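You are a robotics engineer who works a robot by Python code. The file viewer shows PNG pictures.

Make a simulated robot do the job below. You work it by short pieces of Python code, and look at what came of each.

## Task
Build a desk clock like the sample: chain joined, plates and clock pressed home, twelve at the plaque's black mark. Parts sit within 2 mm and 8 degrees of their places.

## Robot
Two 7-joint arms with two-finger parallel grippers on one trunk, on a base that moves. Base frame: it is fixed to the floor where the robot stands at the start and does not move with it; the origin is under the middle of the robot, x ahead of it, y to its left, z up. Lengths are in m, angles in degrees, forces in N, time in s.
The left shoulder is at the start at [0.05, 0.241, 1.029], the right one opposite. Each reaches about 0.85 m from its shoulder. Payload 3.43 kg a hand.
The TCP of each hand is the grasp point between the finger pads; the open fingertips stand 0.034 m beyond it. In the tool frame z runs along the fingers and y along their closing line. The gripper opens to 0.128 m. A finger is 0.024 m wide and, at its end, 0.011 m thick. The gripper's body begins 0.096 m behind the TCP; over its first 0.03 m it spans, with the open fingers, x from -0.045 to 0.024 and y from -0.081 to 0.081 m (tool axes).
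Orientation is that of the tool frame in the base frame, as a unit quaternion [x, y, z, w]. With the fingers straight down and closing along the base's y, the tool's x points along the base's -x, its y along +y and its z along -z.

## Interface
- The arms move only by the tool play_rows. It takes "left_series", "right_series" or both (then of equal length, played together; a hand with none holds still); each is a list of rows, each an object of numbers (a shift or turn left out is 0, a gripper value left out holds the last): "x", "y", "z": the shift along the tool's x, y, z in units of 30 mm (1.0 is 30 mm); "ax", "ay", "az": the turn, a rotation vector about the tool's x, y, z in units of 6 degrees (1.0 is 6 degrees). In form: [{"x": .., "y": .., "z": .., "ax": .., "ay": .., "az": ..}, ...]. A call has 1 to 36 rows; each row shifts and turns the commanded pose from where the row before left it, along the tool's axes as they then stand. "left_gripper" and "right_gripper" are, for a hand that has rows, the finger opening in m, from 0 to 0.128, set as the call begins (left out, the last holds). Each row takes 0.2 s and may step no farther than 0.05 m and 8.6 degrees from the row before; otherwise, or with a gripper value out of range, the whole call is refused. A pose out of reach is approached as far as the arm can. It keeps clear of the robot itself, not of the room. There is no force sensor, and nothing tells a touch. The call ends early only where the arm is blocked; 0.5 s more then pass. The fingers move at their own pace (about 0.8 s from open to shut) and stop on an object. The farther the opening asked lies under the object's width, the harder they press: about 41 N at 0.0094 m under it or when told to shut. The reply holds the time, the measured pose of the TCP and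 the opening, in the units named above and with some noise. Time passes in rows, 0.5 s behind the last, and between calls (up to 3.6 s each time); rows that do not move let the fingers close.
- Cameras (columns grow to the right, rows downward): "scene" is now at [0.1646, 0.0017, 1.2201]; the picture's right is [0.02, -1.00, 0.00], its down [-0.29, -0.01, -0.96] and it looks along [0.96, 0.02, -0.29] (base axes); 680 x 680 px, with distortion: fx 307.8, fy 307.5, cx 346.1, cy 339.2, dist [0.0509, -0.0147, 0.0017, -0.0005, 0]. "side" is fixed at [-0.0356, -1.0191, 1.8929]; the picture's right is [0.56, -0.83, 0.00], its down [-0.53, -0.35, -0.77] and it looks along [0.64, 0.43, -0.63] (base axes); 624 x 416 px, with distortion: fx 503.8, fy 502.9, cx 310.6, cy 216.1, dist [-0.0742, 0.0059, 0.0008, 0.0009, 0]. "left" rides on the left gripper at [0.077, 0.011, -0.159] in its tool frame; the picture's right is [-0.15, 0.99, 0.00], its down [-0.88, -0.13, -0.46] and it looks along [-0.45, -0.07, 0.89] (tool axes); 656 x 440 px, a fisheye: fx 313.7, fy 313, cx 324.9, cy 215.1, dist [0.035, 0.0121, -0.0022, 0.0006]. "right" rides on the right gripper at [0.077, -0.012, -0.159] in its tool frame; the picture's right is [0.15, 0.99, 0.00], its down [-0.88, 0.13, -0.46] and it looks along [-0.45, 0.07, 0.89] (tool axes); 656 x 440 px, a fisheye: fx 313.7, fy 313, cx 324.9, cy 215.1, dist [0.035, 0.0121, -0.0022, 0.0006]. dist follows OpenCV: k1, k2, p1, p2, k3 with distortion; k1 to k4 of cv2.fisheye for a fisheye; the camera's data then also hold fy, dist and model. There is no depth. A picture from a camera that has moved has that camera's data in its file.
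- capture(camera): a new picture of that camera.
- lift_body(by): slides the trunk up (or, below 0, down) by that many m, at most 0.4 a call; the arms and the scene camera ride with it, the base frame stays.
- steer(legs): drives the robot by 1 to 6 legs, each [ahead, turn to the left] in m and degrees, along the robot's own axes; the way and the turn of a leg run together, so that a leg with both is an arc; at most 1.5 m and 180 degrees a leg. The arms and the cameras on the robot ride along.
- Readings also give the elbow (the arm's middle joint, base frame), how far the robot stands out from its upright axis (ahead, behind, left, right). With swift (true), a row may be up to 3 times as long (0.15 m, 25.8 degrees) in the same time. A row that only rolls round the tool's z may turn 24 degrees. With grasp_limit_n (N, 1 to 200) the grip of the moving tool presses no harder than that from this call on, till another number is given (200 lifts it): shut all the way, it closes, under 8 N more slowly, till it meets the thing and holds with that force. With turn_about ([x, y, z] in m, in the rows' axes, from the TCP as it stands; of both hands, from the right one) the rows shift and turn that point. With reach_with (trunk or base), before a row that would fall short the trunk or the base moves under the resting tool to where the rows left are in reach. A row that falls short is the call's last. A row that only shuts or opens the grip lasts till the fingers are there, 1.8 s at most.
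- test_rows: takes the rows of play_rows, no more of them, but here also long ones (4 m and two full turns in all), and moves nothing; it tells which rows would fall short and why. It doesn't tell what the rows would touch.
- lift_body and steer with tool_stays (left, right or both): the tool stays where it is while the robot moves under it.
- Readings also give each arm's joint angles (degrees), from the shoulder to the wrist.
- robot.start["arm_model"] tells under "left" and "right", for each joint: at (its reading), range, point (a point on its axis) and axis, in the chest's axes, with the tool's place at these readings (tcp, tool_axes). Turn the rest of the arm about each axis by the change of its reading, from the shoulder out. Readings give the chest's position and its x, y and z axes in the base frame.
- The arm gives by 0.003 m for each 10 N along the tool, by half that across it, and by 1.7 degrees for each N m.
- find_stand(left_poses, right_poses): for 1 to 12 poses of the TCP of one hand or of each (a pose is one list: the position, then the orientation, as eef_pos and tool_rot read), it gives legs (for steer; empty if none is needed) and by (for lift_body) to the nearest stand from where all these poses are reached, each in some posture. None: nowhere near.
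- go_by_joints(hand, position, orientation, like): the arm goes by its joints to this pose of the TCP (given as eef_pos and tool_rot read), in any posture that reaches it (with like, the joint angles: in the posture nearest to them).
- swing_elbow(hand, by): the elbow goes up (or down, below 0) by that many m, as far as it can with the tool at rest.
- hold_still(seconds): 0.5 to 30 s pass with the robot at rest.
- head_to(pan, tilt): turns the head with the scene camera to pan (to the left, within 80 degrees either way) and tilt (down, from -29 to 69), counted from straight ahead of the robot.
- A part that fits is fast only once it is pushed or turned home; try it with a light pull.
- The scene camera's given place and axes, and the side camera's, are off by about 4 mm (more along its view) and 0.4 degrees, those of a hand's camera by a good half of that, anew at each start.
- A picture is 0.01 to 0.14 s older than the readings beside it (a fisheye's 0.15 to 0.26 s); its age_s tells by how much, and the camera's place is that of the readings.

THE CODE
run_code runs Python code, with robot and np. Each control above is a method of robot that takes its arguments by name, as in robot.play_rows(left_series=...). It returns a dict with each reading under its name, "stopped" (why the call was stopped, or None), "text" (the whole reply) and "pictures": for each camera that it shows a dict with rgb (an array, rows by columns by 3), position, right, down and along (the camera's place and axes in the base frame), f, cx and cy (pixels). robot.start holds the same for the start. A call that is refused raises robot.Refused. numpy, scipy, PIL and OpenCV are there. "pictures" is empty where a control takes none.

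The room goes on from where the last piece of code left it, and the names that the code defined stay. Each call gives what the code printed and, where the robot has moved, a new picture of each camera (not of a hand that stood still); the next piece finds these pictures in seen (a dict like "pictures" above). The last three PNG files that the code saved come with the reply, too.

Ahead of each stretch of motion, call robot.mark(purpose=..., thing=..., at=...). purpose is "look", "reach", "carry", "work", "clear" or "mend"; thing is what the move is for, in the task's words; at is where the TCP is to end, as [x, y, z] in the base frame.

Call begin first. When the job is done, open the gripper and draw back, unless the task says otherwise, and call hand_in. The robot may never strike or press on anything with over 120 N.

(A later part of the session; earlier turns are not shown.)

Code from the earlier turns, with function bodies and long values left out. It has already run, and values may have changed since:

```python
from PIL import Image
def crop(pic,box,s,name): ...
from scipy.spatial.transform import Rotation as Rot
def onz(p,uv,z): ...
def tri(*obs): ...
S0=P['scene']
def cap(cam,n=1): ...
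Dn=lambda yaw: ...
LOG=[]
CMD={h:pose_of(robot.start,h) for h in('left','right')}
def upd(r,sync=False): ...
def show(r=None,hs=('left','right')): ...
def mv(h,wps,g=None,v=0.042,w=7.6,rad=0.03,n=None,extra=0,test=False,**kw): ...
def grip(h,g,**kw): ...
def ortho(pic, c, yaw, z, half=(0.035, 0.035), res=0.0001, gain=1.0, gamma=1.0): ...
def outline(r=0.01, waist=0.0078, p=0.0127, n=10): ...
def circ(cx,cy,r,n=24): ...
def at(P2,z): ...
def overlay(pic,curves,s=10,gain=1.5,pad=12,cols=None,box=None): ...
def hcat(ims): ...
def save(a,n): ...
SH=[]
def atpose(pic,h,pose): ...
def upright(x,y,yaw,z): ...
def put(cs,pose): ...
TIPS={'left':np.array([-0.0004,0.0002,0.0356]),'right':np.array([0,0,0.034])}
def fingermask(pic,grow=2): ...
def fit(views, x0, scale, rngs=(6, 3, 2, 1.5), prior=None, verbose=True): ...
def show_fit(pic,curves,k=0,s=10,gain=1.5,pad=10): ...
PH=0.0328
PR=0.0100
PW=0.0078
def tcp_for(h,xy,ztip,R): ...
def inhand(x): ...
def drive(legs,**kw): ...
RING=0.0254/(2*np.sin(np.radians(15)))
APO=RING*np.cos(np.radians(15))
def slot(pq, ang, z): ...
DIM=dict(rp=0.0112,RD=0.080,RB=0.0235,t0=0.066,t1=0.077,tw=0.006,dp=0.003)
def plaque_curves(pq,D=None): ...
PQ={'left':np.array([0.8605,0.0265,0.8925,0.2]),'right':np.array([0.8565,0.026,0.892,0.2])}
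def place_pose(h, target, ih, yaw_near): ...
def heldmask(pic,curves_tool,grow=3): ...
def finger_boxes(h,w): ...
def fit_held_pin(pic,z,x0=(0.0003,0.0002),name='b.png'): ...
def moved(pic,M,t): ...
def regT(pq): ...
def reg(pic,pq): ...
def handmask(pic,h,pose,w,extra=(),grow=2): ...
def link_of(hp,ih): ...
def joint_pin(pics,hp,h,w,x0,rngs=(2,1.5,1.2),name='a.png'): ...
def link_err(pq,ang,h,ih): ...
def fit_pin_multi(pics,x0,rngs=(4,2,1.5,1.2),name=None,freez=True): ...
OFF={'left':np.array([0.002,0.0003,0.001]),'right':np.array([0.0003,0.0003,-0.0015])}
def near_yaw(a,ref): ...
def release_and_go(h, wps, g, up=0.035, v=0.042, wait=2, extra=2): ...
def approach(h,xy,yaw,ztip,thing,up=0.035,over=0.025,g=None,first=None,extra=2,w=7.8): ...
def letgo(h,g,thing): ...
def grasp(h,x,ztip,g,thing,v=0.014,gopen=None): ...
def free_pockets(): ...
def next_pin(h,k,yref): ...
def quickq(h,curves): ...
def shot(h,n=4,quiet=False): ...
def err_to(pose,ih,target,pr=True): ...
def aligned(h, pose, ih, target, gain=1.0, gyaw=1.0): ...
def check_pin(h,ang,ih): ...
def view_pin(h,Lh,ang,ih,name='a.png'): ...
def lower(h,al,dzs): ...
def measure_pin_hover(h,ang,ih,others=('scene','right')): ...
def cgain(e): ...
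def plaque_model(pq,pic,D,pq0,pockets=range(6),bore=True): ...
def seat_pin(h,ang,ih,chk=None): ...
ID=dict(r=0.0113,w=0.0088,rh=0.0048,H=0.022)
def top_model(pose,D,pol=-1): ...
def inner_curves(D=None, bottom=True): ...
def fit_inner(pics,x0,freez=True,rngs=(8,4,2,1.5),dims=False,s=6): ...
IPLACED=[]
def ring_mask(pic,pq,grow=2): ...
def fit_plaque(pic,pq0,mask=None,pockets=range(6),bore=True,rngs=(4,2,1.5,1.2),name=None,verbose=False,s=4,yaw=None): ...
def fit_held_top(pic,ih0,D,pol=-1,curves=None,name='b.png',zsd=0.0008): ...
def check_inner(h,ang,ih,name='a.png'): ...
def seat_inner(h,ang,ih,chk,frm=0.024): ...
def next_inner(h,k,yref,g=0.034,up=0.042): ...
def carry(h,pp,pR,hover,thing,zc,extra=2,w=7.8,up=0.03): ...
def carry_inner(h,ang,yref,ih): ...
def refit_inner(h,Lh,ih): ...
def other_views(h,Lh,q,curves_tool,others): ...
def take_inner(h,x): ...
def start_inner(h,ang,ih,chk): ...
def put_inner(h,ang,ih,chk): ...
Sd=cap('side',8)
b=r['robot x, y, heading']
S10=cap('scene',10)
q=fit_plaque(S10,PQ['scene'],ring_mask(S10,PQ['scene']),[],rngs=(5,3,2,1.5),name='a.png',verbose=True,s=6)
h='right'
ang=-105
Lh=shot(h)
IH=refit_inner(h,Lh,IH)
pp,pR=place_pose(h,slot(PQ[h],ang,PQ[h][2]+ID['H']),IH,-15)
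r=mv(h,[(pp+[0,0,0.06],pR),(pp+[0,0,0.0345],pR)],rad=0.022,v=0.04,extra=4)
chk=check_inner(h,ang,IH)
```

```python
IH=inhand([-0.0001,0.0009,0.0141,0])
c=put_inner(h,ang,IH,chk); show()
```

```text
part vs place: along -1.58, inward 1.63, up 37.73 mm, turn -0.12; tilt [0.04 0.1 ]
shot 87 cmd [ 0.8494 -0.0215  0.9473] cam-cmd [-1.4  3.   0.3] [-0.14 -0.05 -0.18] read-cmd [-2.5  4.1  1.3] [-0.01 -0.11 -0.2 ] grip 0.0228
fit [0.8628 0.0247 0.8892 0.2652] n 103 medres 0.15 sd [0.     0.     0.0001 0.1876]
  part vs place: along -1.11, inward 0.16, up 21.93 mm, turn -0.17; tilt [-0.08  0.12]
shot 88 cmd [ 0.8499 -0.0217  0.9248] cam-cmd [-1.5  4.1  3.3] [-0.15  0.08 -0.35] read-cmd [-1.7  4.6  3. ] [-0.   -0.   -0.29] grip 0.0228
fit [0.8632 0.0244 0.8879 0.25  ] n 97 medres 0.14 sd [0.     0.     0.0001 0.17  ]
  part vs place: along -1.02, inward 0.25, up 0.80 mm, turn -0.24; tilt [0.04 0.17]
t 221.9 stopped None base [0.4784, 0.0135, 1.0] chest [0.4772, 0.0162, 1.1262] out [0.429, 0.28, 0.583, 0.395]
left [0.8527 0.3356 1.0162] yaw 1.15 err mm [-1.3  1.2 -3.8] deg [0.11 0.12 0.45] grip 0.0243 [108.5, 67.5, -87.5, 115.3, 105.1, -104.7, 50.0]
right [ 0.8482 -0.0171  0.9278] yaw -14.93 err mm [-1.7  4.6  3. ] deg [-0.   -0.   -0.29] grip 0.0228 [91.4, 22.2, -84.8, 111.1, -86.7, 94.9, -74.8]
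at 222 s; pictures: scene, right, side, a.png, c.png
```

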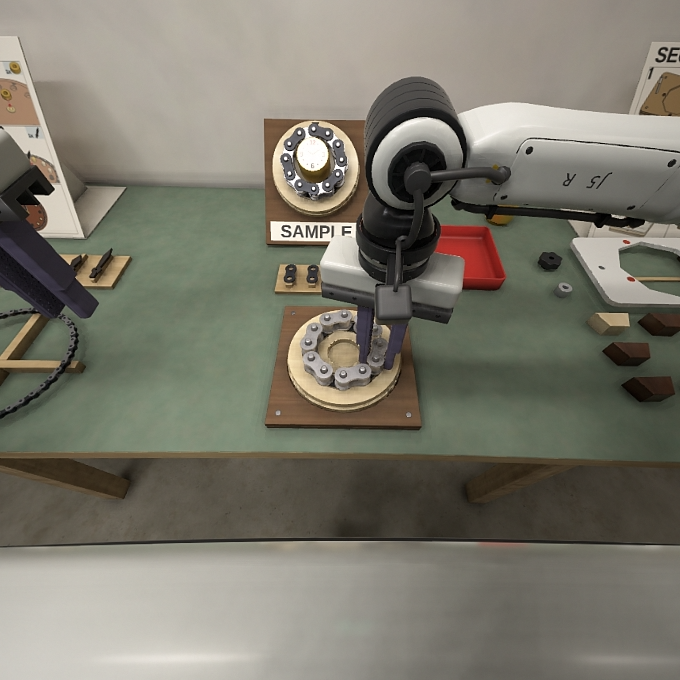

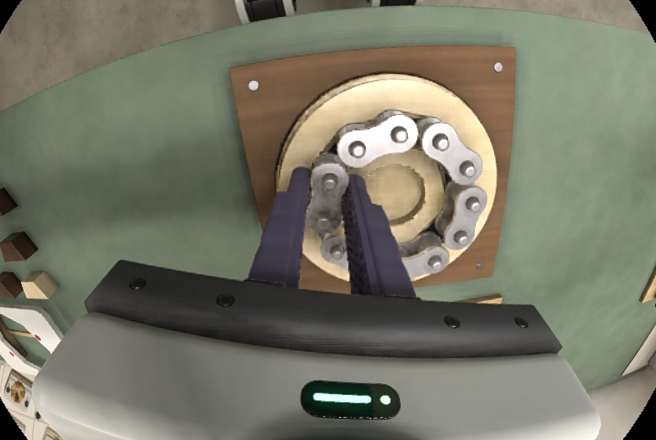

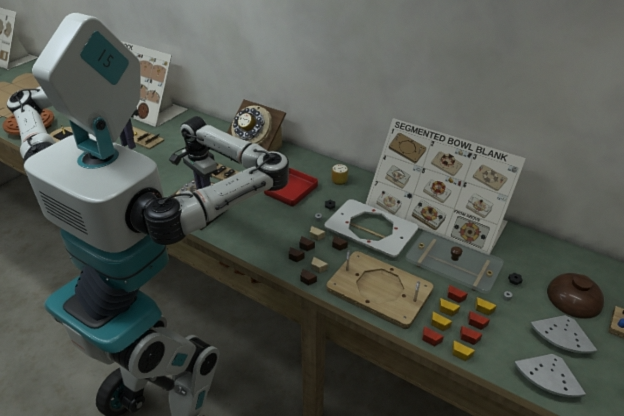

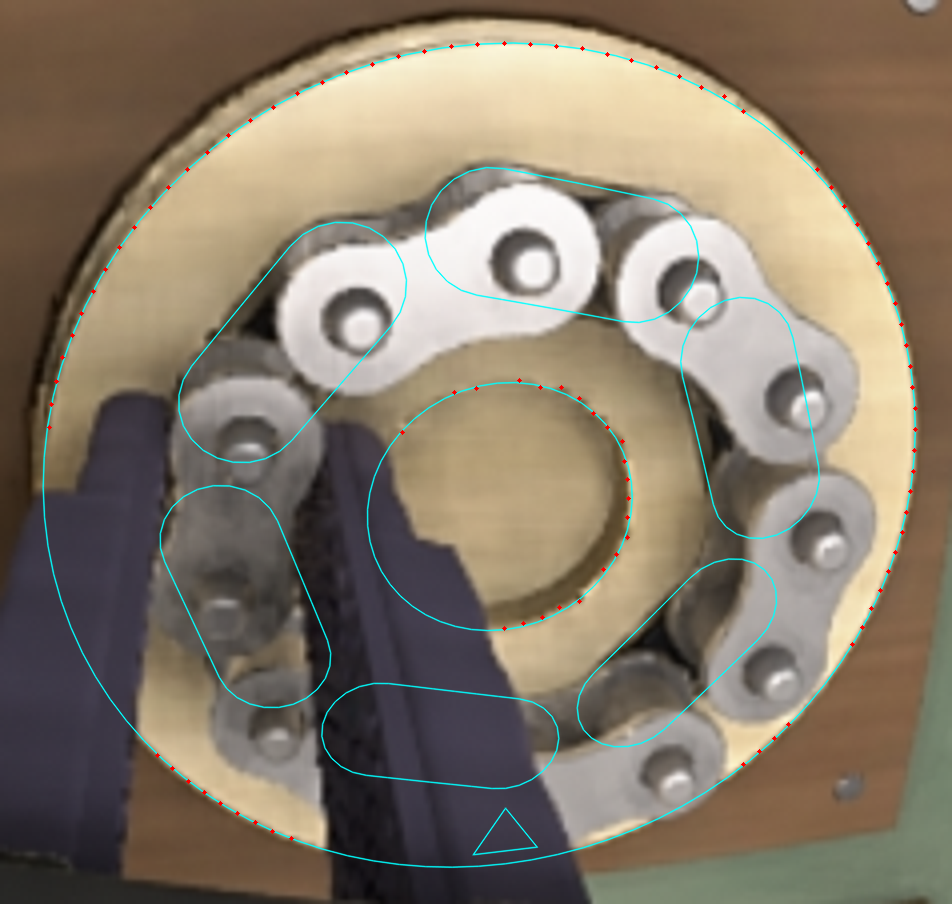

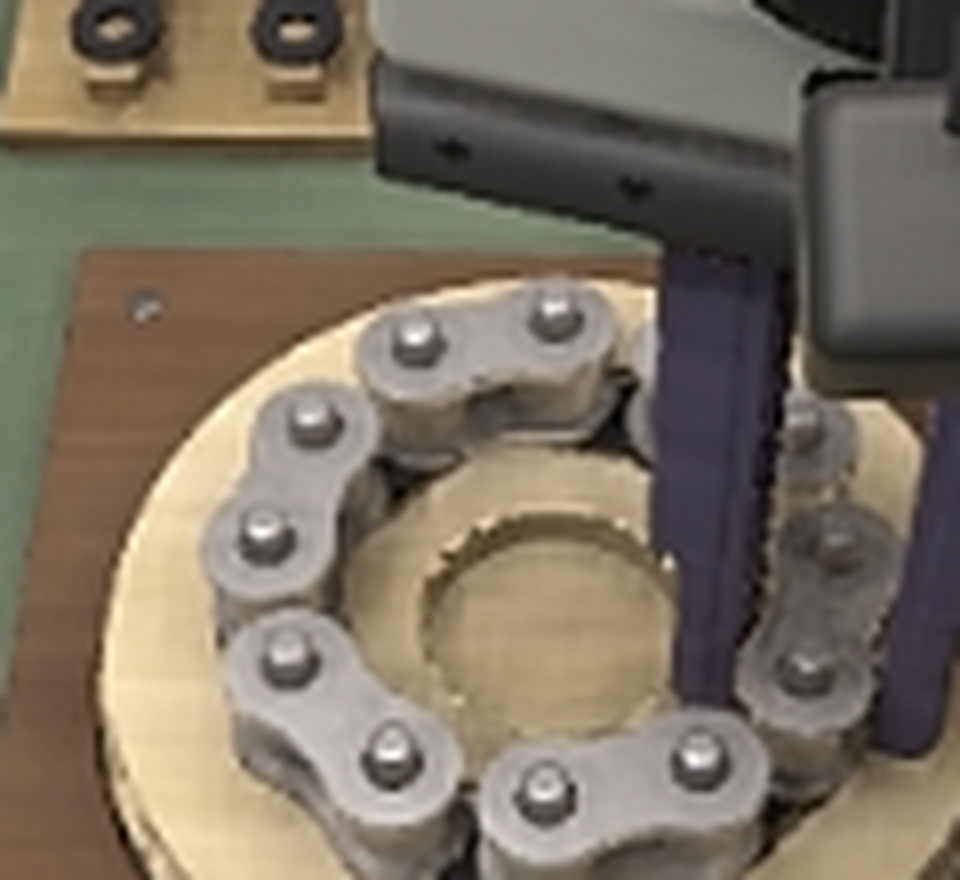

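```python
IPLACED.append(-105)
print(DIM, APO, RING, PH, PR, PW)
PD=dict(r=0.0100,w=0.0078,rh=0.0044,T=0.0032)
def plate_model(pose,pic,D=None,holes=True):   # origin at the middle of the top face
    D=D or PD; o2,n2=outline(D['r'],D['w'],n=12); Ps=[o2];Ns=[n2]
    if holes:
        for s in(-1,1):
            c2,m2=circ(s*.0127,0,D['rh'],16); Ps.append(c2);Ns.append(-m2)
    P3=at(np.vstack(Ps),0)@pose[1].T+pose[0]; N3=at(np.vstack(Ns),0)@pose[1].T
    face=((pic['position']-P3)*N3).sum(1)>0
    P3=P3-np.outer(face*D['T'],pose[1][:,2])
    return P3,N3,np.ones(len(P3))
def plate_curves(D=None):
    D=D or PD; o2=outline(D['r'],D['w'])[0]
    return [at(o2,0)]+[at(circ(s*.0127,0,D['rh'])[0],0) for s in(-1,1)]+[at(o2,-D['T'])]
Rp85=SH[85]; Lnow=shot('left')
crop(Rp85,(560,30,656,180),8,'a.png'); crop(Lnow,(60,260,220,330),8,'b.png')
crop(SH[86],(410,260,510,310),8,'c.png')
```

```text
{'rp': np.float64(0.010515552439028268), 'RD': np.float64(0.0790968847486198), 'RB': np.float64(0.023548198799228627), 't0': np.float64(0.06454161629670647), 't1': np.float64(0.07564800170661405), 'tw': np.float64(0.006642693883800125), 'dp': np.float64(0.00335726263919497), 'rn': np.float64(0.010523145776135454), 'rr': 0.0107} 0.047397045256124745 0.04906903197548467 0.0328 0.01 0.0078
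shot 89 cmd [0.854  0.3344 1.02  ] cam-cmd [-0.2  0.3 -3.9] [-0.01  0.15  0.55] read-cmd [-1.3  1.2 -3.8] [0.11 0.12 0.45] grip 0.0243
at 222 s; pictures: a.png, b.png, c.png
```

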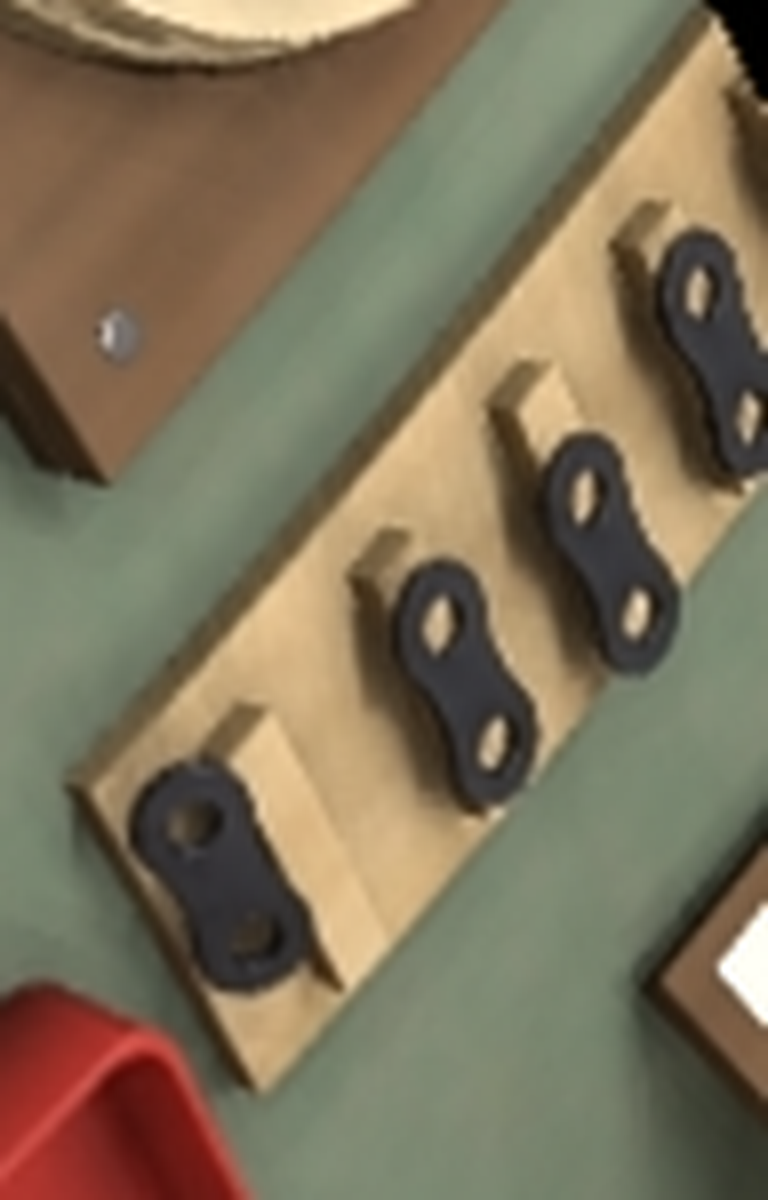

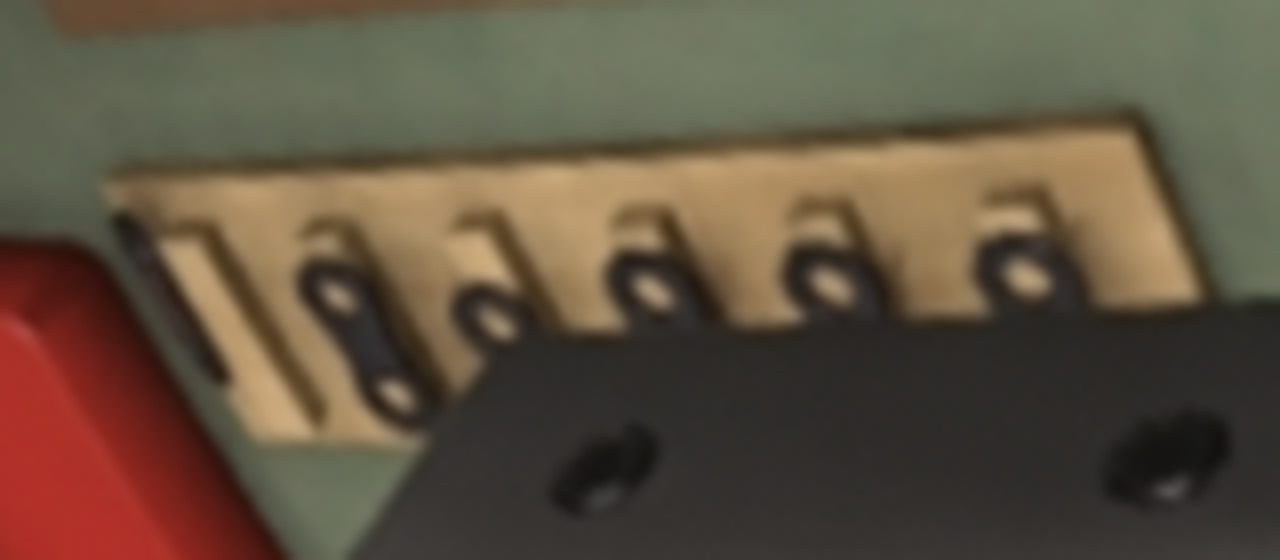

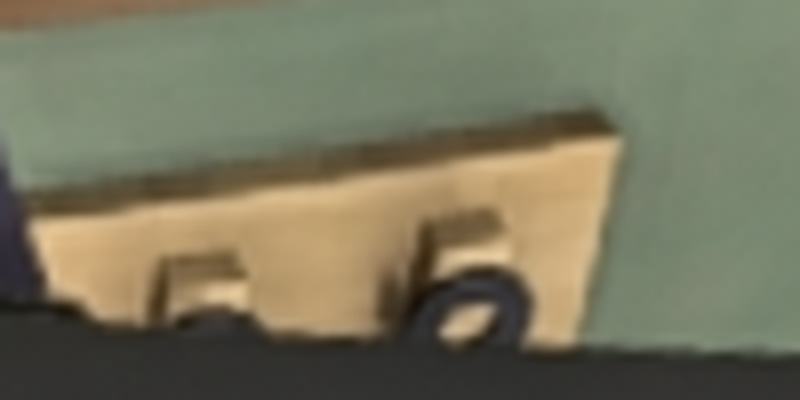

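```python
R85=atpose(SH[85],'right',SH[85]['camp']); L89=atpose(SH[89],'left',SH[89]['camp'])
s_=lambda u,v:np.array([270+u/9-.5,250+v/9-.5]); r_=lambda u,v:np.array([560+u/8-.5,30+v/8-.5]); l_=lambda u,v:np.array([60+u/8-.5,260+v/8-.5])
print('board FR top',tri((S10,s_(1323,388)),(R85,r_(82,792)),(L89,l_(105,186))))
print('board BR top',tri((S10,s_(1286,147)),(R85,r_(262,1092)),(L89,l_(258,442))))
print('board FL top',tri((S10,s_(42,367)),(L89,l_(1133,127))))
print('blk6 front top +y',tri((S10,s_(1168,325)),(R85,r_(264,712)),(L89,l_(200,236))))
print('blk6 front bottom +y',tri((S10,s_(1164,346)),(R85,r_(243,703)),(L89,l_(215,224))))
print('blk6 back top +y',tri((S10,s_(1152,147)),(R85,r_(388,942)),(L89,l_(310,428))))
print('blk6 back top -y',tri((S10,s_(1206,147)),(R85,r_(343,990))))
print('blk4 front top +y',tri((S10,s_(755,312)),(R85,r_(550,366)),(L89,l_(487,226))))
print('blk4 front top -y',tri((S10,s_(817,312)),(R85,r_(514,409)),(L89,l_(447,228))))
print('tray FL rim',tri((S10,s_(1432,240)),(R85,r_(152,1038))))
holes_s=[((173,255),(190,167)),((378,258),(390,170)),((583,262),(587,173)),((796,238),(791,150)),((991,266),(985,177)),((1286,318),(1268,222))]
holes_r={2:((700,288),(748,418)),3:((585,495),(638,615)),4:((438,622),(495,745)),5:((196,826),(253,935))}
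for k in holes_r:
    print(k,[tri((S10,s_(*holes_s[k][j])),(R85,r_(*holes_r[k][j])))[0] for j in (0,1)])
```

```text
board FR top (array([ 1.0029, -0.0973,  0.8642]), [array([-0.16, -0.4 ]), array([0.7 , 1.03]), array([-0.07, -1.3 ])])
board BR top (array([ 1.0713, -0.0964,  0.8657]), [array([-0.39, -0.84]), array([0.11, 0.78]), array([-0.15, -1.34])])
board FL top (array([1.0011, 0.1526, 0.8659]), [array([-0.01,  0.05]), array([-0.01,  0.06])])
blk6 front top +y (array([ 1.0114, -0.0669,  0.8721]), [array([-0.07, -0.28]), array([0.2 , 0.36]), array([-0.02, -0.59])])
blk6 front bottom +y (array([ 1.0115, -0.0666,  0.8671]), [array([-0.18, -0.61]), array([0.13, 0.51]), array([-0.07, -0.99])])
blk6 back top +y (array([ 1.0608, -0.0669,  0.8739]), [array([-0.26, -0.51]), array([-0.19,  0.25]), array([-0.13, -0.57])])
blk6 back top -y (array([ 1.0599, -0.0783,  0.8739]), [array([-0.  , -0.11]), array([-0.12, -0.1 ])])
blk4 front top +y (array([1.0108, 0.0133, 0.8732]), [array([0.14, 0.41]), array([0.44, 0.16]), array([0.07, 0.11])])
blk4 front top -y (array([1.011 , 0.0021, 0.8729]), [array([-0.39,  0.49]), array([0.3 , 0.68]), array([-0.29,  0.03])])
tray FL rim (array([ 1.0251, -0.1174,  0.8832]), [array([-0.02, -0.76]), array([-0.86, -0.7 ])])
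2 [array([1.0218, 0.0475, 0.8764]), array([1.0487, 0.0478, 0.875 ])]
3 [array([1.0294, 0.0056, 0.8762]), array([1.0555, 0.0065, 0.8757])]
4 [array([ 1.0223, -0.0327,  0.8762]), array([ 1.0482, -0.0326,  0.876 ])]
5 [array([ 1.0114, -0.0893,  0.8751]), array([ 1.0371, -0.0885,  0.8744])]
at 222 s; pictures: none, as the robot has not moved
```

```python
PLT={}
ims=[]
for k in range(5):
    a=onz(S10,s_(*holes_s[k][0]),0.8762); b_=onz(S10,s_(*holes_s[k][1]),0.8762); c=(a+b_)/2
    x=fit([(S10,lambda x,p:plate_model(upright(x[0],x[1],x[2],0.8762),p),None)],[c[0],c[1],0],[.001,.001,2],(2,1.5,1.2))
    PLT[k]=x; ims.append(show_fit(S10,put(plate_curves(),upright(x[0],x[1],x[2],0.8762)),s=8,gain=1.3,pad=4))
save(hcat(ims),'a.png')
def pose6(x): return np.array(x[:3]),Rot.from_euler('ZYX',[x[3],x[5] if len(x)>5 else 0,x[4]],degrees=True).as_matrix()
for t0 in (25,36,45):
    x6=fit([(p,lambda x,p:plate_model(pose6(x),p),None) for p in (S10,R85)],[1.024,-0.085,0.873,0,t0],[.001,.001,.001,2,2],(3,2,1.5,1.2))
ims=[show_fit(p,put(plate_curves(),pose6(x6)),i,s=12,gain=1.3,pad=6) for i,p in enumerate((S10,R85))]+[overlay(L89,put(plate_curves(),pose6(x6)),s=12,gain=1.3,pad=6)]
save(hcat(ims),'b.png')
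```

```text
fit [1.0359 0.1282 0.9391] n 94 medres 0.12 sd [0.0001 0.0001 0.2898]
fit [1.0359 0.0878 0.4996] n 94 medres 0.09 sd [0.0001 0.0001 0.225 ]
fit [1.0359 0.0475 0.435 ] n 94 medres 0.09 sd [0.0001 0.0001 0.2104]
fit [1.0431 0.0058 1.8588] n 94 medres 0.12 sd [0.0001 0.0001 0.2949]
fit [ 1.0359 -0.0328 -0.0578] n 94 medres 0.10 sd [0.0001 0.0001 0.2384]
fit [ 1.0257 -0.0883  0.8737 -0.2643 24.2578] n 163 medres 0.24 sd [0.0003 0.0001 0.0003 0.4617 1.5728]
fit [ 1.0257 -0.0883  0.8737 -0.2504 24.2759] n 163 medres 0.24 sd [0.0003 0.0001 0.0003 0.4722 1.6095]
fit [ 1.0257 -0.0883  0.8737 -0.2639 24.2579] n 163 medres 0.24 sd [0.0003 0.0001 0.0003 0.4629 1.5767]
at 222 s; pictures: a.png, b.png
```

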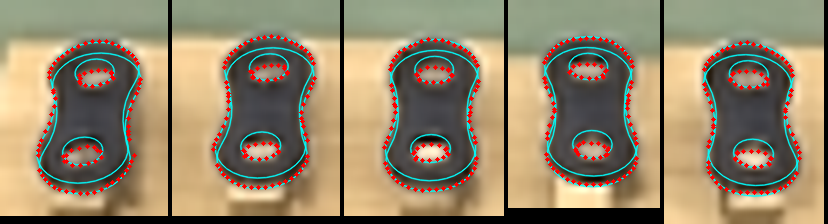

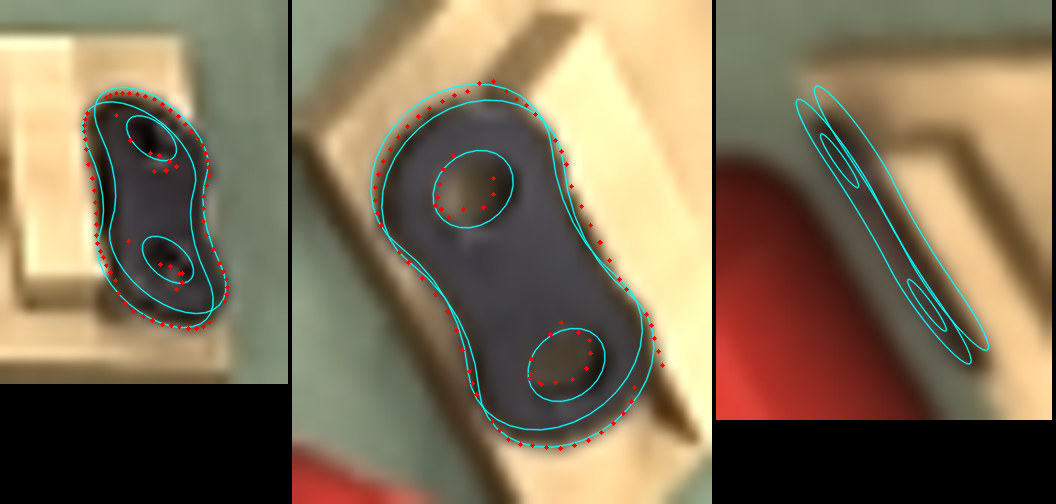

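```python
a=Image.fromarray(S0['rgb']); 
ims=[np.array(a.crop(b).resize(((b[2]-b[0])*8,(b[3]-b[1])*8),Image.LANCZOS)) for b in [(262,350,312,410),(420,355,470,415),(25,345,105,410)]]
save(hcat(ims),'a.png')
Sx=cap('scene',8); crop(Sx,(40,270,110,330),12,'b.png')
print([ (i,s['h'],round(s['grip'],4)) for i,s in enumerate(SH)])
```

```text
[(0, 'left', 0.0147), (1, 'left', 0.0147), (2, 'left', 0.0067), (3, 'left', 0.0066), (4, 'left', 0.0067), (5, 'left', 0.0147), (6, 'left', 0.0147), (7, 'left', 0.0064), (8, 'left', 0.0064), (9, 'right', 0.0499), (10, 'left', 0.0064), (11, 'left', 0.0064), (12, 'right', 0.0499), (13, 'left', 0.0064), (14, 'left', 0.0064), (15, 'left', 0.0243), (16, 'left', 0.0062), (17, 'right', 0.0499), (18, 'left', 0.0062), (19, 'left', 0.0242), (20, 'left', 0.0064), (21, 'left', 0.0064), (22, 'right', 0.0499), (23, 'left', 0.0064), (24, 'left', 0.0064), (25, 'left', 0.0064), (26, 'left', 0.0241), (27, 'left', 0.0061), (28, 'right', 0.0499), (29, 'left', 0.0063), (30, 'left', 0.0063), (31, 'left', 0.0242), (32, 'left', 0.0064), (33, 'right', 0.0499), (34, 'left', 0.0064), (35, 'right', 0.0499), (36, 'left', 0.0064), (37, 'left', 0.0064), (38, 'left', 0.0064), (39, 'right', 0.0499), (40, 'right', 0.0237), (41, 'right', 0.0065), (42, 'left', 0.0243), (43, 'right', 0.0065), (44, 'right', 0.0065), (45, 'left', 0.0243), (46, 'right', 0.0065), (47, 'right', 0.0065), (48, 'right', 0.0363), (49, 'right', 0.0155), (50, 'right', 0.0155), (51, 'right', 0.0358), (52, 'right', 0.0358), (53, 'right', 0.0228), (54, 'right', 0.0228), (55, 'right', 0.0228), (56, 'right', 0.0228), (57, 'right', 0.0228), (58, 'right', 0.0228), (59, 'right', 0.0345), (60, 'right', 0.0228), (61, 'right', 0.0228), (62, 'right', 0.0228), (63, 'left', 0.0243), (64, 'right', 0.0228), (65, 'right',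 0.0228), (66, 'right', 0.0343), (67, 'right', 0.0229), (68, 'right', 0.0229), (69, 'right', 0.0229), (70, 'right', 0.0229), (71, 'right', 0.0342), (72, 'right', 0.0229), (73, 'right', 0.0229), (74, 'right', 0.0229), (75, 'right', 0.0229), (76, 'right', 0.0338), (77, 'right', 0.0229), (78, 'right', 0.0229), (79, 'right', 0.0229), (80, 'right', 0.0229), (81, 'right', 0.0342), (82, 'right', 0.0342), (83, 'right', 0.0342), (84, 'right', 0.0228), (85, 'right', 0.0228), (86, 'right', 0.0228), (87, 'right', 0.0228), (88, 'right', 0.0228), (89, 'left', 0.0243)]
at 222 s; pictures: a.png, b.png
```

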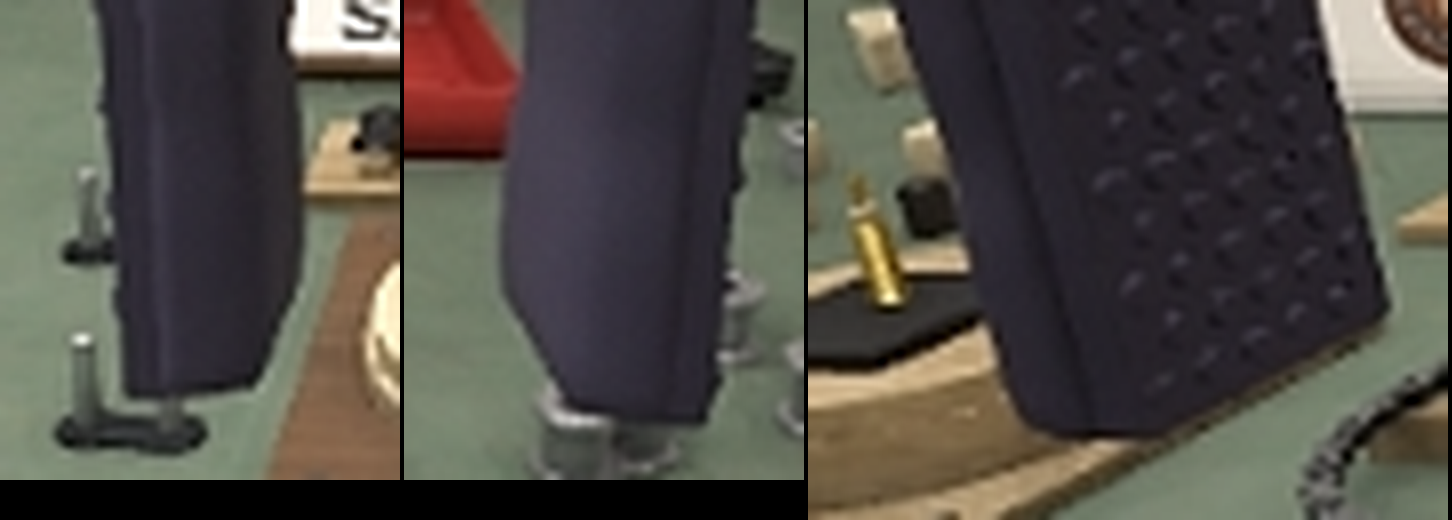

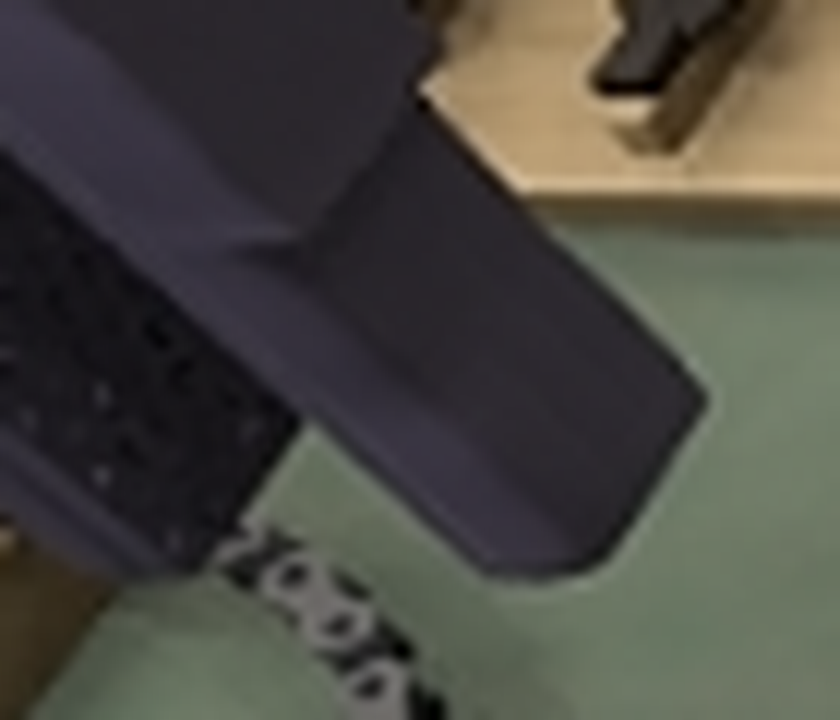

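```python
print('sample clock face',tri((S10,np.array([312.5,153.5])),(Sd,np.array([244.5,121.5]))))
ZP=0.8762
def rack_mask(pic):
    return fingermask(pic,3)
def fit_rack(pic,ks,off0,name='c.png',rngs=(5,3,2,1.5)):
    fm=rack_mask(pic)
    def mdl(x,p):
        o=[plate_model(upright(PLT[k][0]+x[0],PLT[k][1]+x[1],PLT[k][2],ZP+x[2]),p) for k in ks]
        return tuple(np.concatenate([a[i] for a in o]) for i in range(3))
    x=fit([(pic,mdl,lambda x,p:fm)],off0,[.001]*3,rngs)
    if name: save(show_fit(pic,sum([put(plate_curves(),upright(PLT[k][0]+x[0],PLT[k][1]+x[1],PLT[k][2],ZP+x[2])) for k in ks],[]),s=5,gain=1.3,pad=8),name)
    return x
def fit_plate(pic,x0,z,name='b.png',rngs=(3,2,1.5,1.2),freez=False):
    fm=rack_mask(pic)
    ps=lambda x:upright(x[0],x[1],x[2],x[3] if freez else z)
    x=fit([(pic,lambda x,p:plate_model(ps(x),p),lambda x,p:fm)],list(x0[:3])+[z]*freez,[.001,.001,2]+[.001]*freez,rngs)
    if name: save(show_fit(pic,put(plate_curves(),ps(x)),s=10,gain=1.5,pad=10),name)
    return x
h='right'; k=4
letgo(h,0.030,'inner link')
OFF[h]=np.array([0.002,-0.002,-0.001])
approach(h,PLT[k][:2]+OFF[h][:2],PLT[k][2],ZP+OFF[h][2]+0.007,'plate',up=0.042,over=0.03,extra=4); show()
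Lp=shot(h)
off=fit_rack(Lp,[1,2,3,4],OFF[h])
```

```text
sample clock face (array([1.1787, 0.0855, 1.0083]), [array([0.41, 1.26]), array([-0.04, -0.52])])
t 225.3 stopped None base [0.4784, 0.0135, 1.0] chest [0.4774, 0.0163, 1.1261] out [0.603, 0.28, 0.583, 0.349]
left [0.8528 0.3357 1.0162] yaw 1.15 err mm [-1.2  1.3 -3.8] deg [0.11 0.12 0.45] grip 0.0243 [108.5, 67.5, -87.5, 115.2, 105.1, -104.7, 50.0]
right [ 1.0352 -0.0308  0.9193] yaw -0.00 err mm [-2.7  5.1  2.2] deg [ 0.23 -0.11  0.06] grip 0.03 [90.7, 11.7, -85.6, 64.2, -91.4, 94.2, -126.4]
shot 90 cmd [ 1.0379 -0.0359  0.9171] cam-cmd [-1.9  6.4  1.7] [ 0.06 -0.07 -0.05] read-cmd [-2.7  5.1  2.2] [ 0.23 -0.11  0.06] grip 0.03
fit [ 0.0028 -0.0031 -0.0016] n 308 medres 0.25 sd [0.0001 0.0001 0.0002]
at 225 s; pictures: scene, right, side, c.png
```

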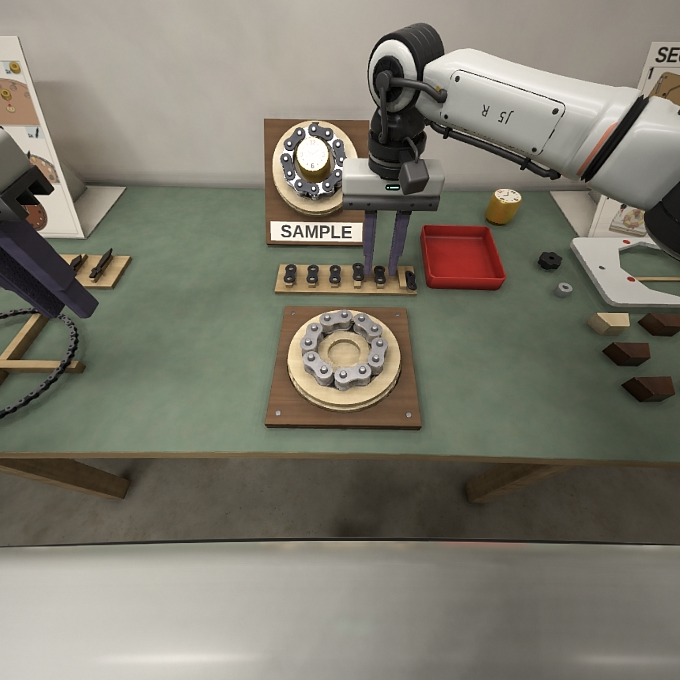

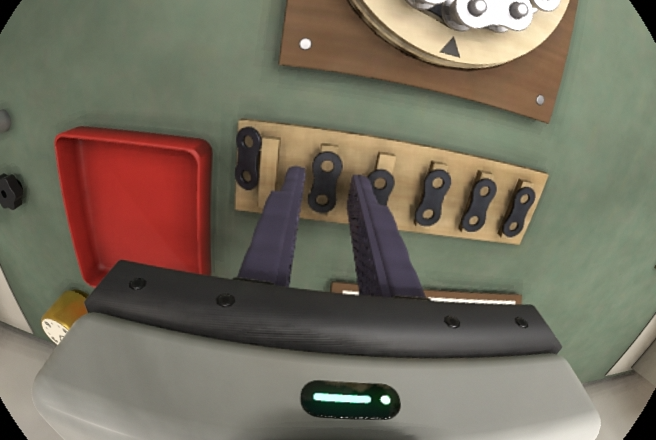

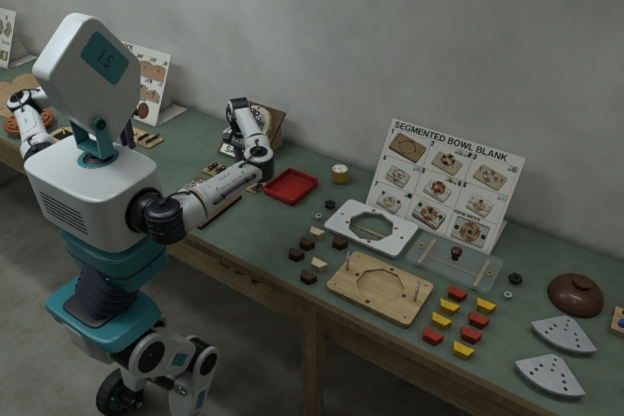

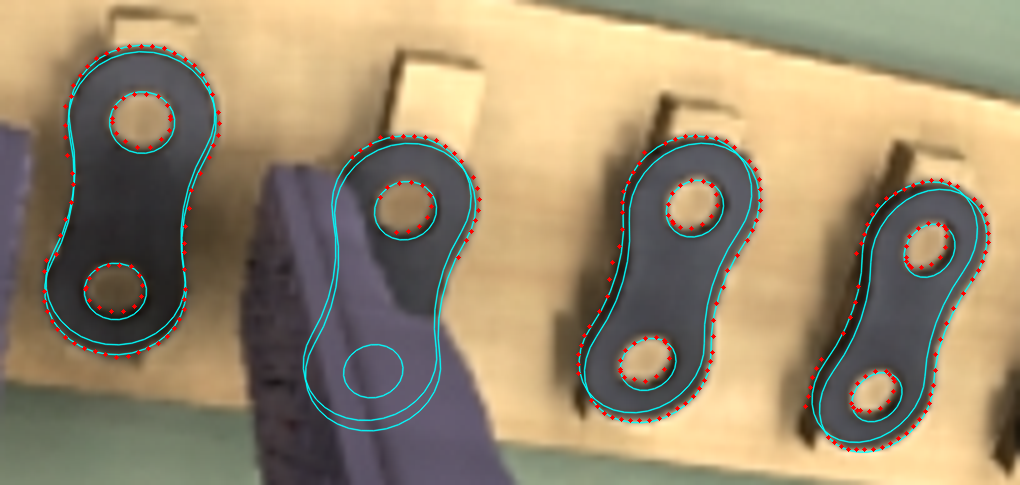

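```python
fm=rack_mask(Lp)
def mdl(x,p):
    D=dict(r=x[3],w=x[4],rh=x[5],T=x[6])
    o=[plate_model(upright(PLT[k][0]+x[0]-np.radians(x[7])*(PLT[k][1]+0.033),PLT[k][1]+x[1],PLT[k][2]+x[7],ZP+x[2]),p,D) for k in range(5)]
    return tuple(np.concatenate([a[i] for a in o]) for i in range(3))
xx=fit([(Lp,mdl,lambda x,p:fm)],list(off)+[.01,.0078,.0044,.0032,0],[.001]*7+[1],(2,1.5,1.2)); print(xx*1000)
PD=dict(r=xx[3],w=xx[4],rh=xx[5],T=xx[6])
for k_ in range(5):
    x=fit_plate(Lp,[PLT[k_][0]+xx[0],PLT[k_][1]+xx[1],PLT[k_][2]],ZP+xx[2],name=None,freez=(k_!=3))
x4=fit_plate(Lp,[PLT[4][0]+xx[0],PLT[4][1]+xx[1],PLT[4][2]],ZP+xx[2])
# register this picture into the scene frame and refit the leaning plate
Lr=dict(Lp); Lr['position']=Lp['position']-xx[:3]
x6=fit([(p,lambda x,p:plate_model(pose6(x),p),None) for p in (S10,Lr)],x6,[.001,.001,.001,2,2],(2,1.5,1.2))
save(hcat([show_fit(p,put(plate_curves(),pose6(x6)),i,s=10,gain=1.3,pad=10) for i,p in enumerate((S10,Lr))]),'a.png')
save(ortho(Lr,(1.04,-0.09),0,0.873,half=(0.055,0.055),res=0.000125),'c.png'); L90r=Lr
```

```text
fit [ 0.003  -0.003  -0.0025  0.0104  0.0082  0.0041  0.0016  0.1502] n 395 medres 0.14 sd [0.     0.     0.0001 0.     0.0001 0.     0.0001 0.0172]
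[  3.0161  -2.9874  -2.5434  10.3864   8.2246   4.1109   1.6503 150.1965]
fit [1.0385 0.1251 0.1035 0.8737] n 88 medres 0.10 sd [0.0001 0.0002 0.1397 0.0003]
fit [ 1.0386  0.0849 -0.0051  0.8736] n 88 medres 0.13 sd [0.0001 0.0002 0.1725 0.0004]
fit [1.0387 0.0446 0.0671 0.8736] n 91 medres 0.12 sd [0.0001 0.0001 0.1259 0.0003]
fit [1.046  0.0025 0.0683] n 33 medres 0.09 sd [0.     0.0002 0.892 ]
fit [ 1.039  -0.0359 -0.0139  0.8734] n 94 medres 0.13 sd [0.0001 0.     0.1319 0.0003]
fit [ 1.0389 -0.0359 -0.0218] n 94 medres 0.14 sd [0.     0.     0.1445]
fit [ 1.0272 -0.089   0.8709  0.1139 22.6339] n 164 medres 0.18 sd [0.0001 0.0001 0.0002 0.2084 0.6091]
at 225 s; pictures: b.png, a.png, c.png
```

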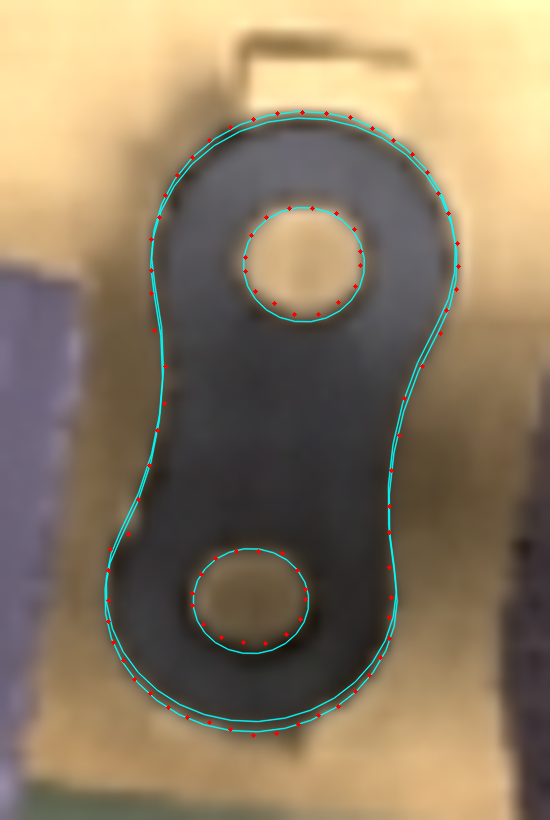

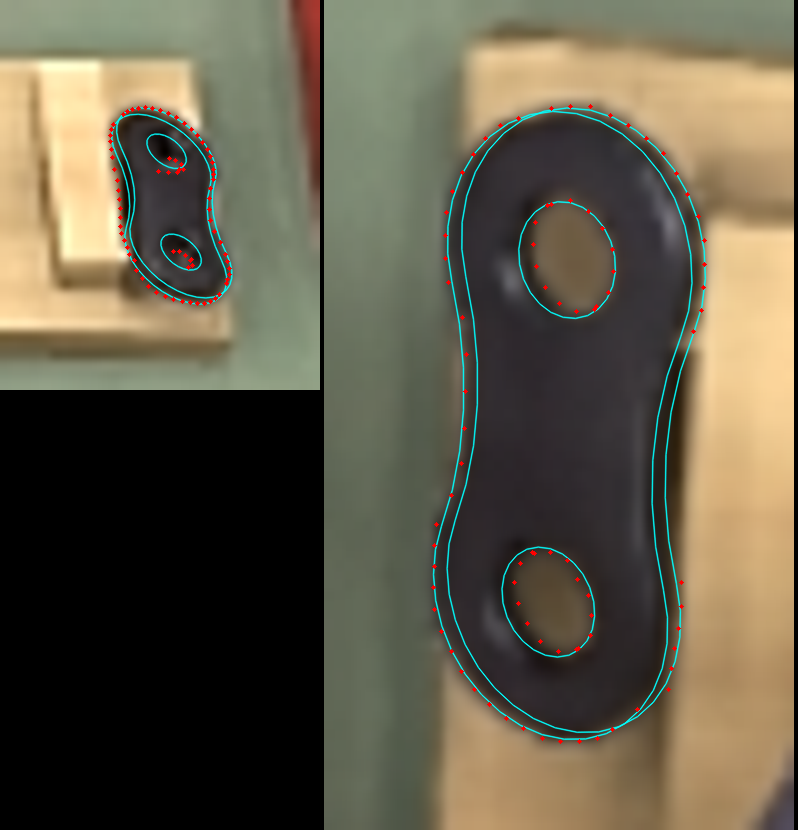

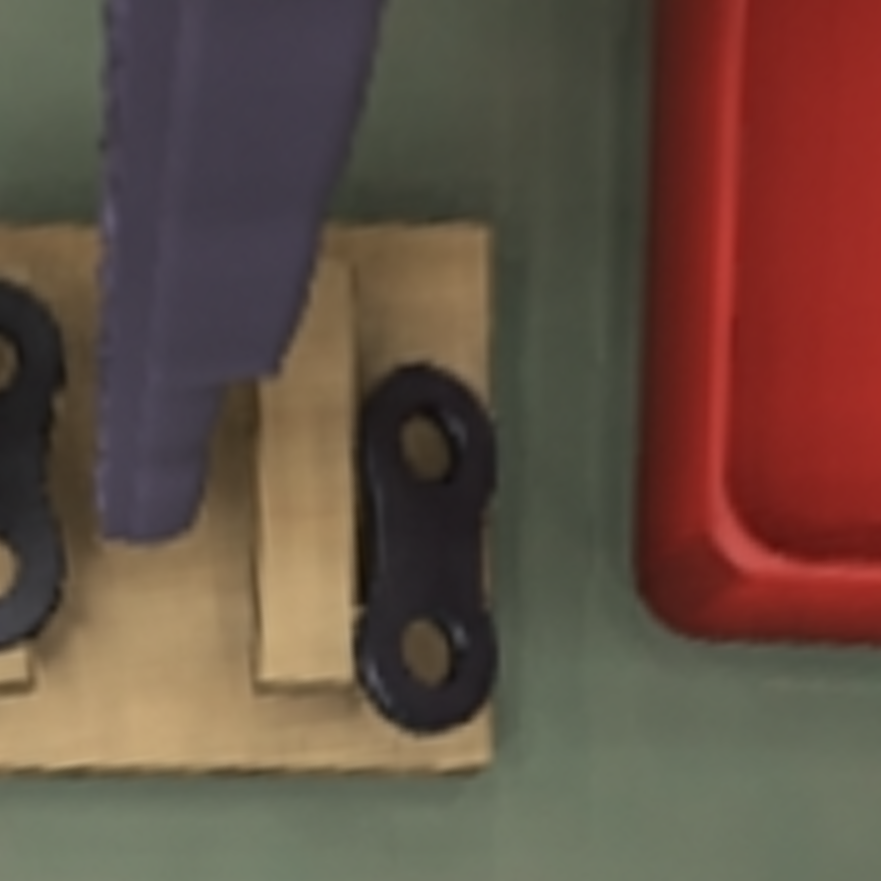

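```python
PD=dict(r=0.0104,w=0.0082,rh=0.0041,T=0.0032,ch=0.0008)
def plate_model(pose,pic,D=None,holes=True):   # origin at the middle of the top face; edges chamfered
    D=D or PD; o2,n2=outline(D['r'],D['w'],n=12); Ps=[o2];Ns=[n2]
    if holes:
        for s in(-1,1):
            c2,m2=circ(s*.0127,0,D['rh'],16); Ps.append(c2);Ns.append(-m2)
    P3=at(np.vstack(Ps),-D['ch'])@pose[1].T+pose[0]; N3=at(np.vstack(Ns),0)@pose[1].T
    face=((pic['position']-P3)*N3).sum(1)>0
    P3=P3-np.outer(face*(D['T']-2*D['ch']),pose[1][:,2])
    return P3,N3,np.ones(len(P3))
def plate_curves(D=None):
    D=D or PD; o2=outline(D['r'],D['w'])[0]
    return [at(o2,-D['ch'])]+[at(circ(s*.0127,0,D['rh'])[0],-D['ch']) for s in(-1,1)]+[at(o2,D['ch']-D['T'])]
for k_ in range(5):
    PLT[k_]=fit([(S10,lambda x,p:plate_model(upright(x[0],x[1],x[2],ZP),p),None)],PLT[k_],[.001,.001,2],(1.5,1.2),verbose=False); PLT[k_][2]=0
off=fit_rack(Lp,[0,1,2,3,4],[0.003,-0.003,-0.0017],name=None,rngs=(2,1.5,1.2)); OFF[h]=off
x=fit_plate(Lp,[PLT[4][0]+off[0],PLT[4][1]+off[1],0],ZP+off[2],name=None)
R=Dn(x[2]); gp=tcp_for(h,x,ZP+off[2]-PD['T']-0.0002,R); robot.mark(purpose='reach',thing='plate',at=[float(v) for v in gp])
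mv(h,[(np.r_[gp[:2],CMD[h][0][2]-0.003],R),(gp,R)],v=0.008,rad=0.002,extra=1)
La=shot(h); off2=fit_rack(La,[0,1,2,3,4],off,name=None,rngs=(2,1.5,1.2))
tipz=(La['pose'][0]+La['pose'][1]@TIPS[h])[2]; print('tip below plate bottom by mm',(ZP+off2[2]-PD['T']-tipz)*1000)
x_=fit_plate(La,x,ZP+off2[2]); print('plate in tool',La['pose'][1].T@(np.r_[x_[:2],ZP+off2[2]]-La['pose'][0]))
if abs(ZP+off2[2]-PD['T']-tipz-0.0002)<0.0006:
    r=grip(h,0.008); print('grip',r[h+'_grip_width']); upd(robot.hold_still(seconds=0.5)); Lb=shot(h); crop(Lb,(280,130,380,240),8,'a.png')
```

```text
fit [ 0.0028 -0.003  -0.0017] n 393 medres 0.17 sd [0.     0.     0.0001]
fit [ 1.0389 -0.0359 -0.0322] n 94 medres 0.14 sd [0.     0.     0.1382]
shot 91 cmd [ 1.0389 -0.0369  0.906 ] cam-cmd [-1.1  5.7  1.8] [ 0.07 -0.11  0.01] read-cmd [-1.6  5.3  1.6] [ 0.23 -0.11  0.03] grip 0.03
fit [ 0.0023 -0.0029 -0.0056] n 395 medres 0.22 sd [0.0001 0.0001 0.0001]
tip below plate bottom by mm -3.724077778676116
fit [ 1.0386 -0.0357  0.0675] n 91 medres 0.15 sd [0.     0.     0.1402]
plate in tool [0.0003 0.0011 0.0354]
at 226 s; pictures: scene, right, side, b.png
```

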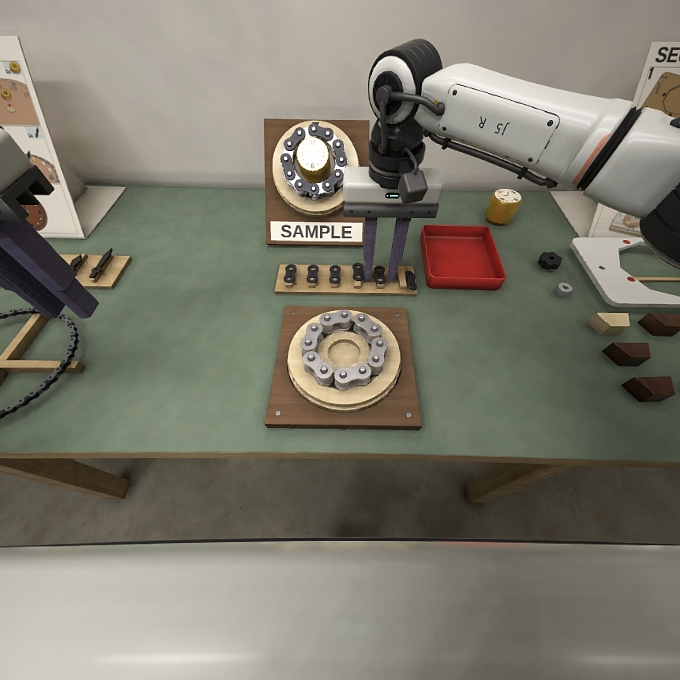

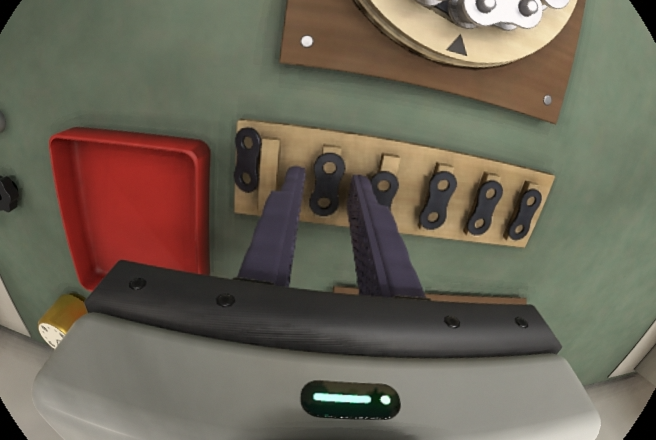

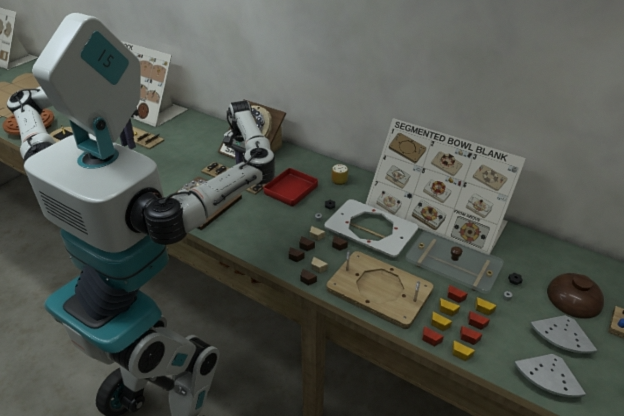

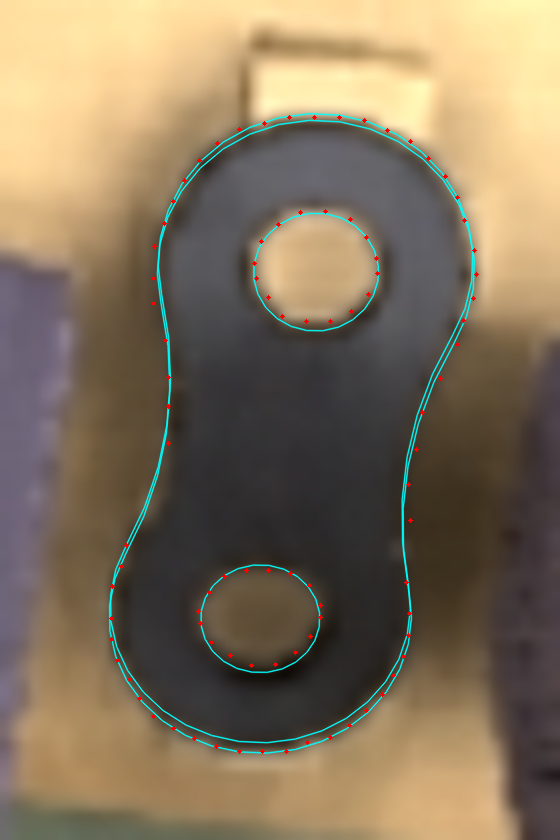

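```python
La=shot(h); print(La['t'],La.get('age_s'), robot.capture(camera='right')['text'][:200])
off2=fit_rack(La,[0,1,2,3,4],off,name=None,rngs=(4,2,1.5,1.2))
tipz=(La['pose'][0]+La['pose'][1]@TIPS[h])[2]; print('tip below plate bottom by mm',(ZP+off2[2]-PD['T']-tipz)*1000)
print([l['t'] for l in LOG[-6:]])
```

```text
shot 92 cmd [ 1.0389 -0.0369  0.906 ] cam-cmd [-1.1  5.7  1.8] [ 0.07 -0.11  0.01] read-cmd [-1.6  5.3  1.6] [ 0.23 -0.11  0.03] grip 0.03
226.0 0.234 taken
fit [ 0.0023 -0.0029 -0.0056] n 396 medres 0.22 sd [0.0001 0.0001 0.0001]
tip below plate bottom by mm -3.7315201541656684
[219.1, 220.4, 221.9, 222.8, 225.3, 226.0]
at 226 s; pictures: none, as the robot has not moved
```

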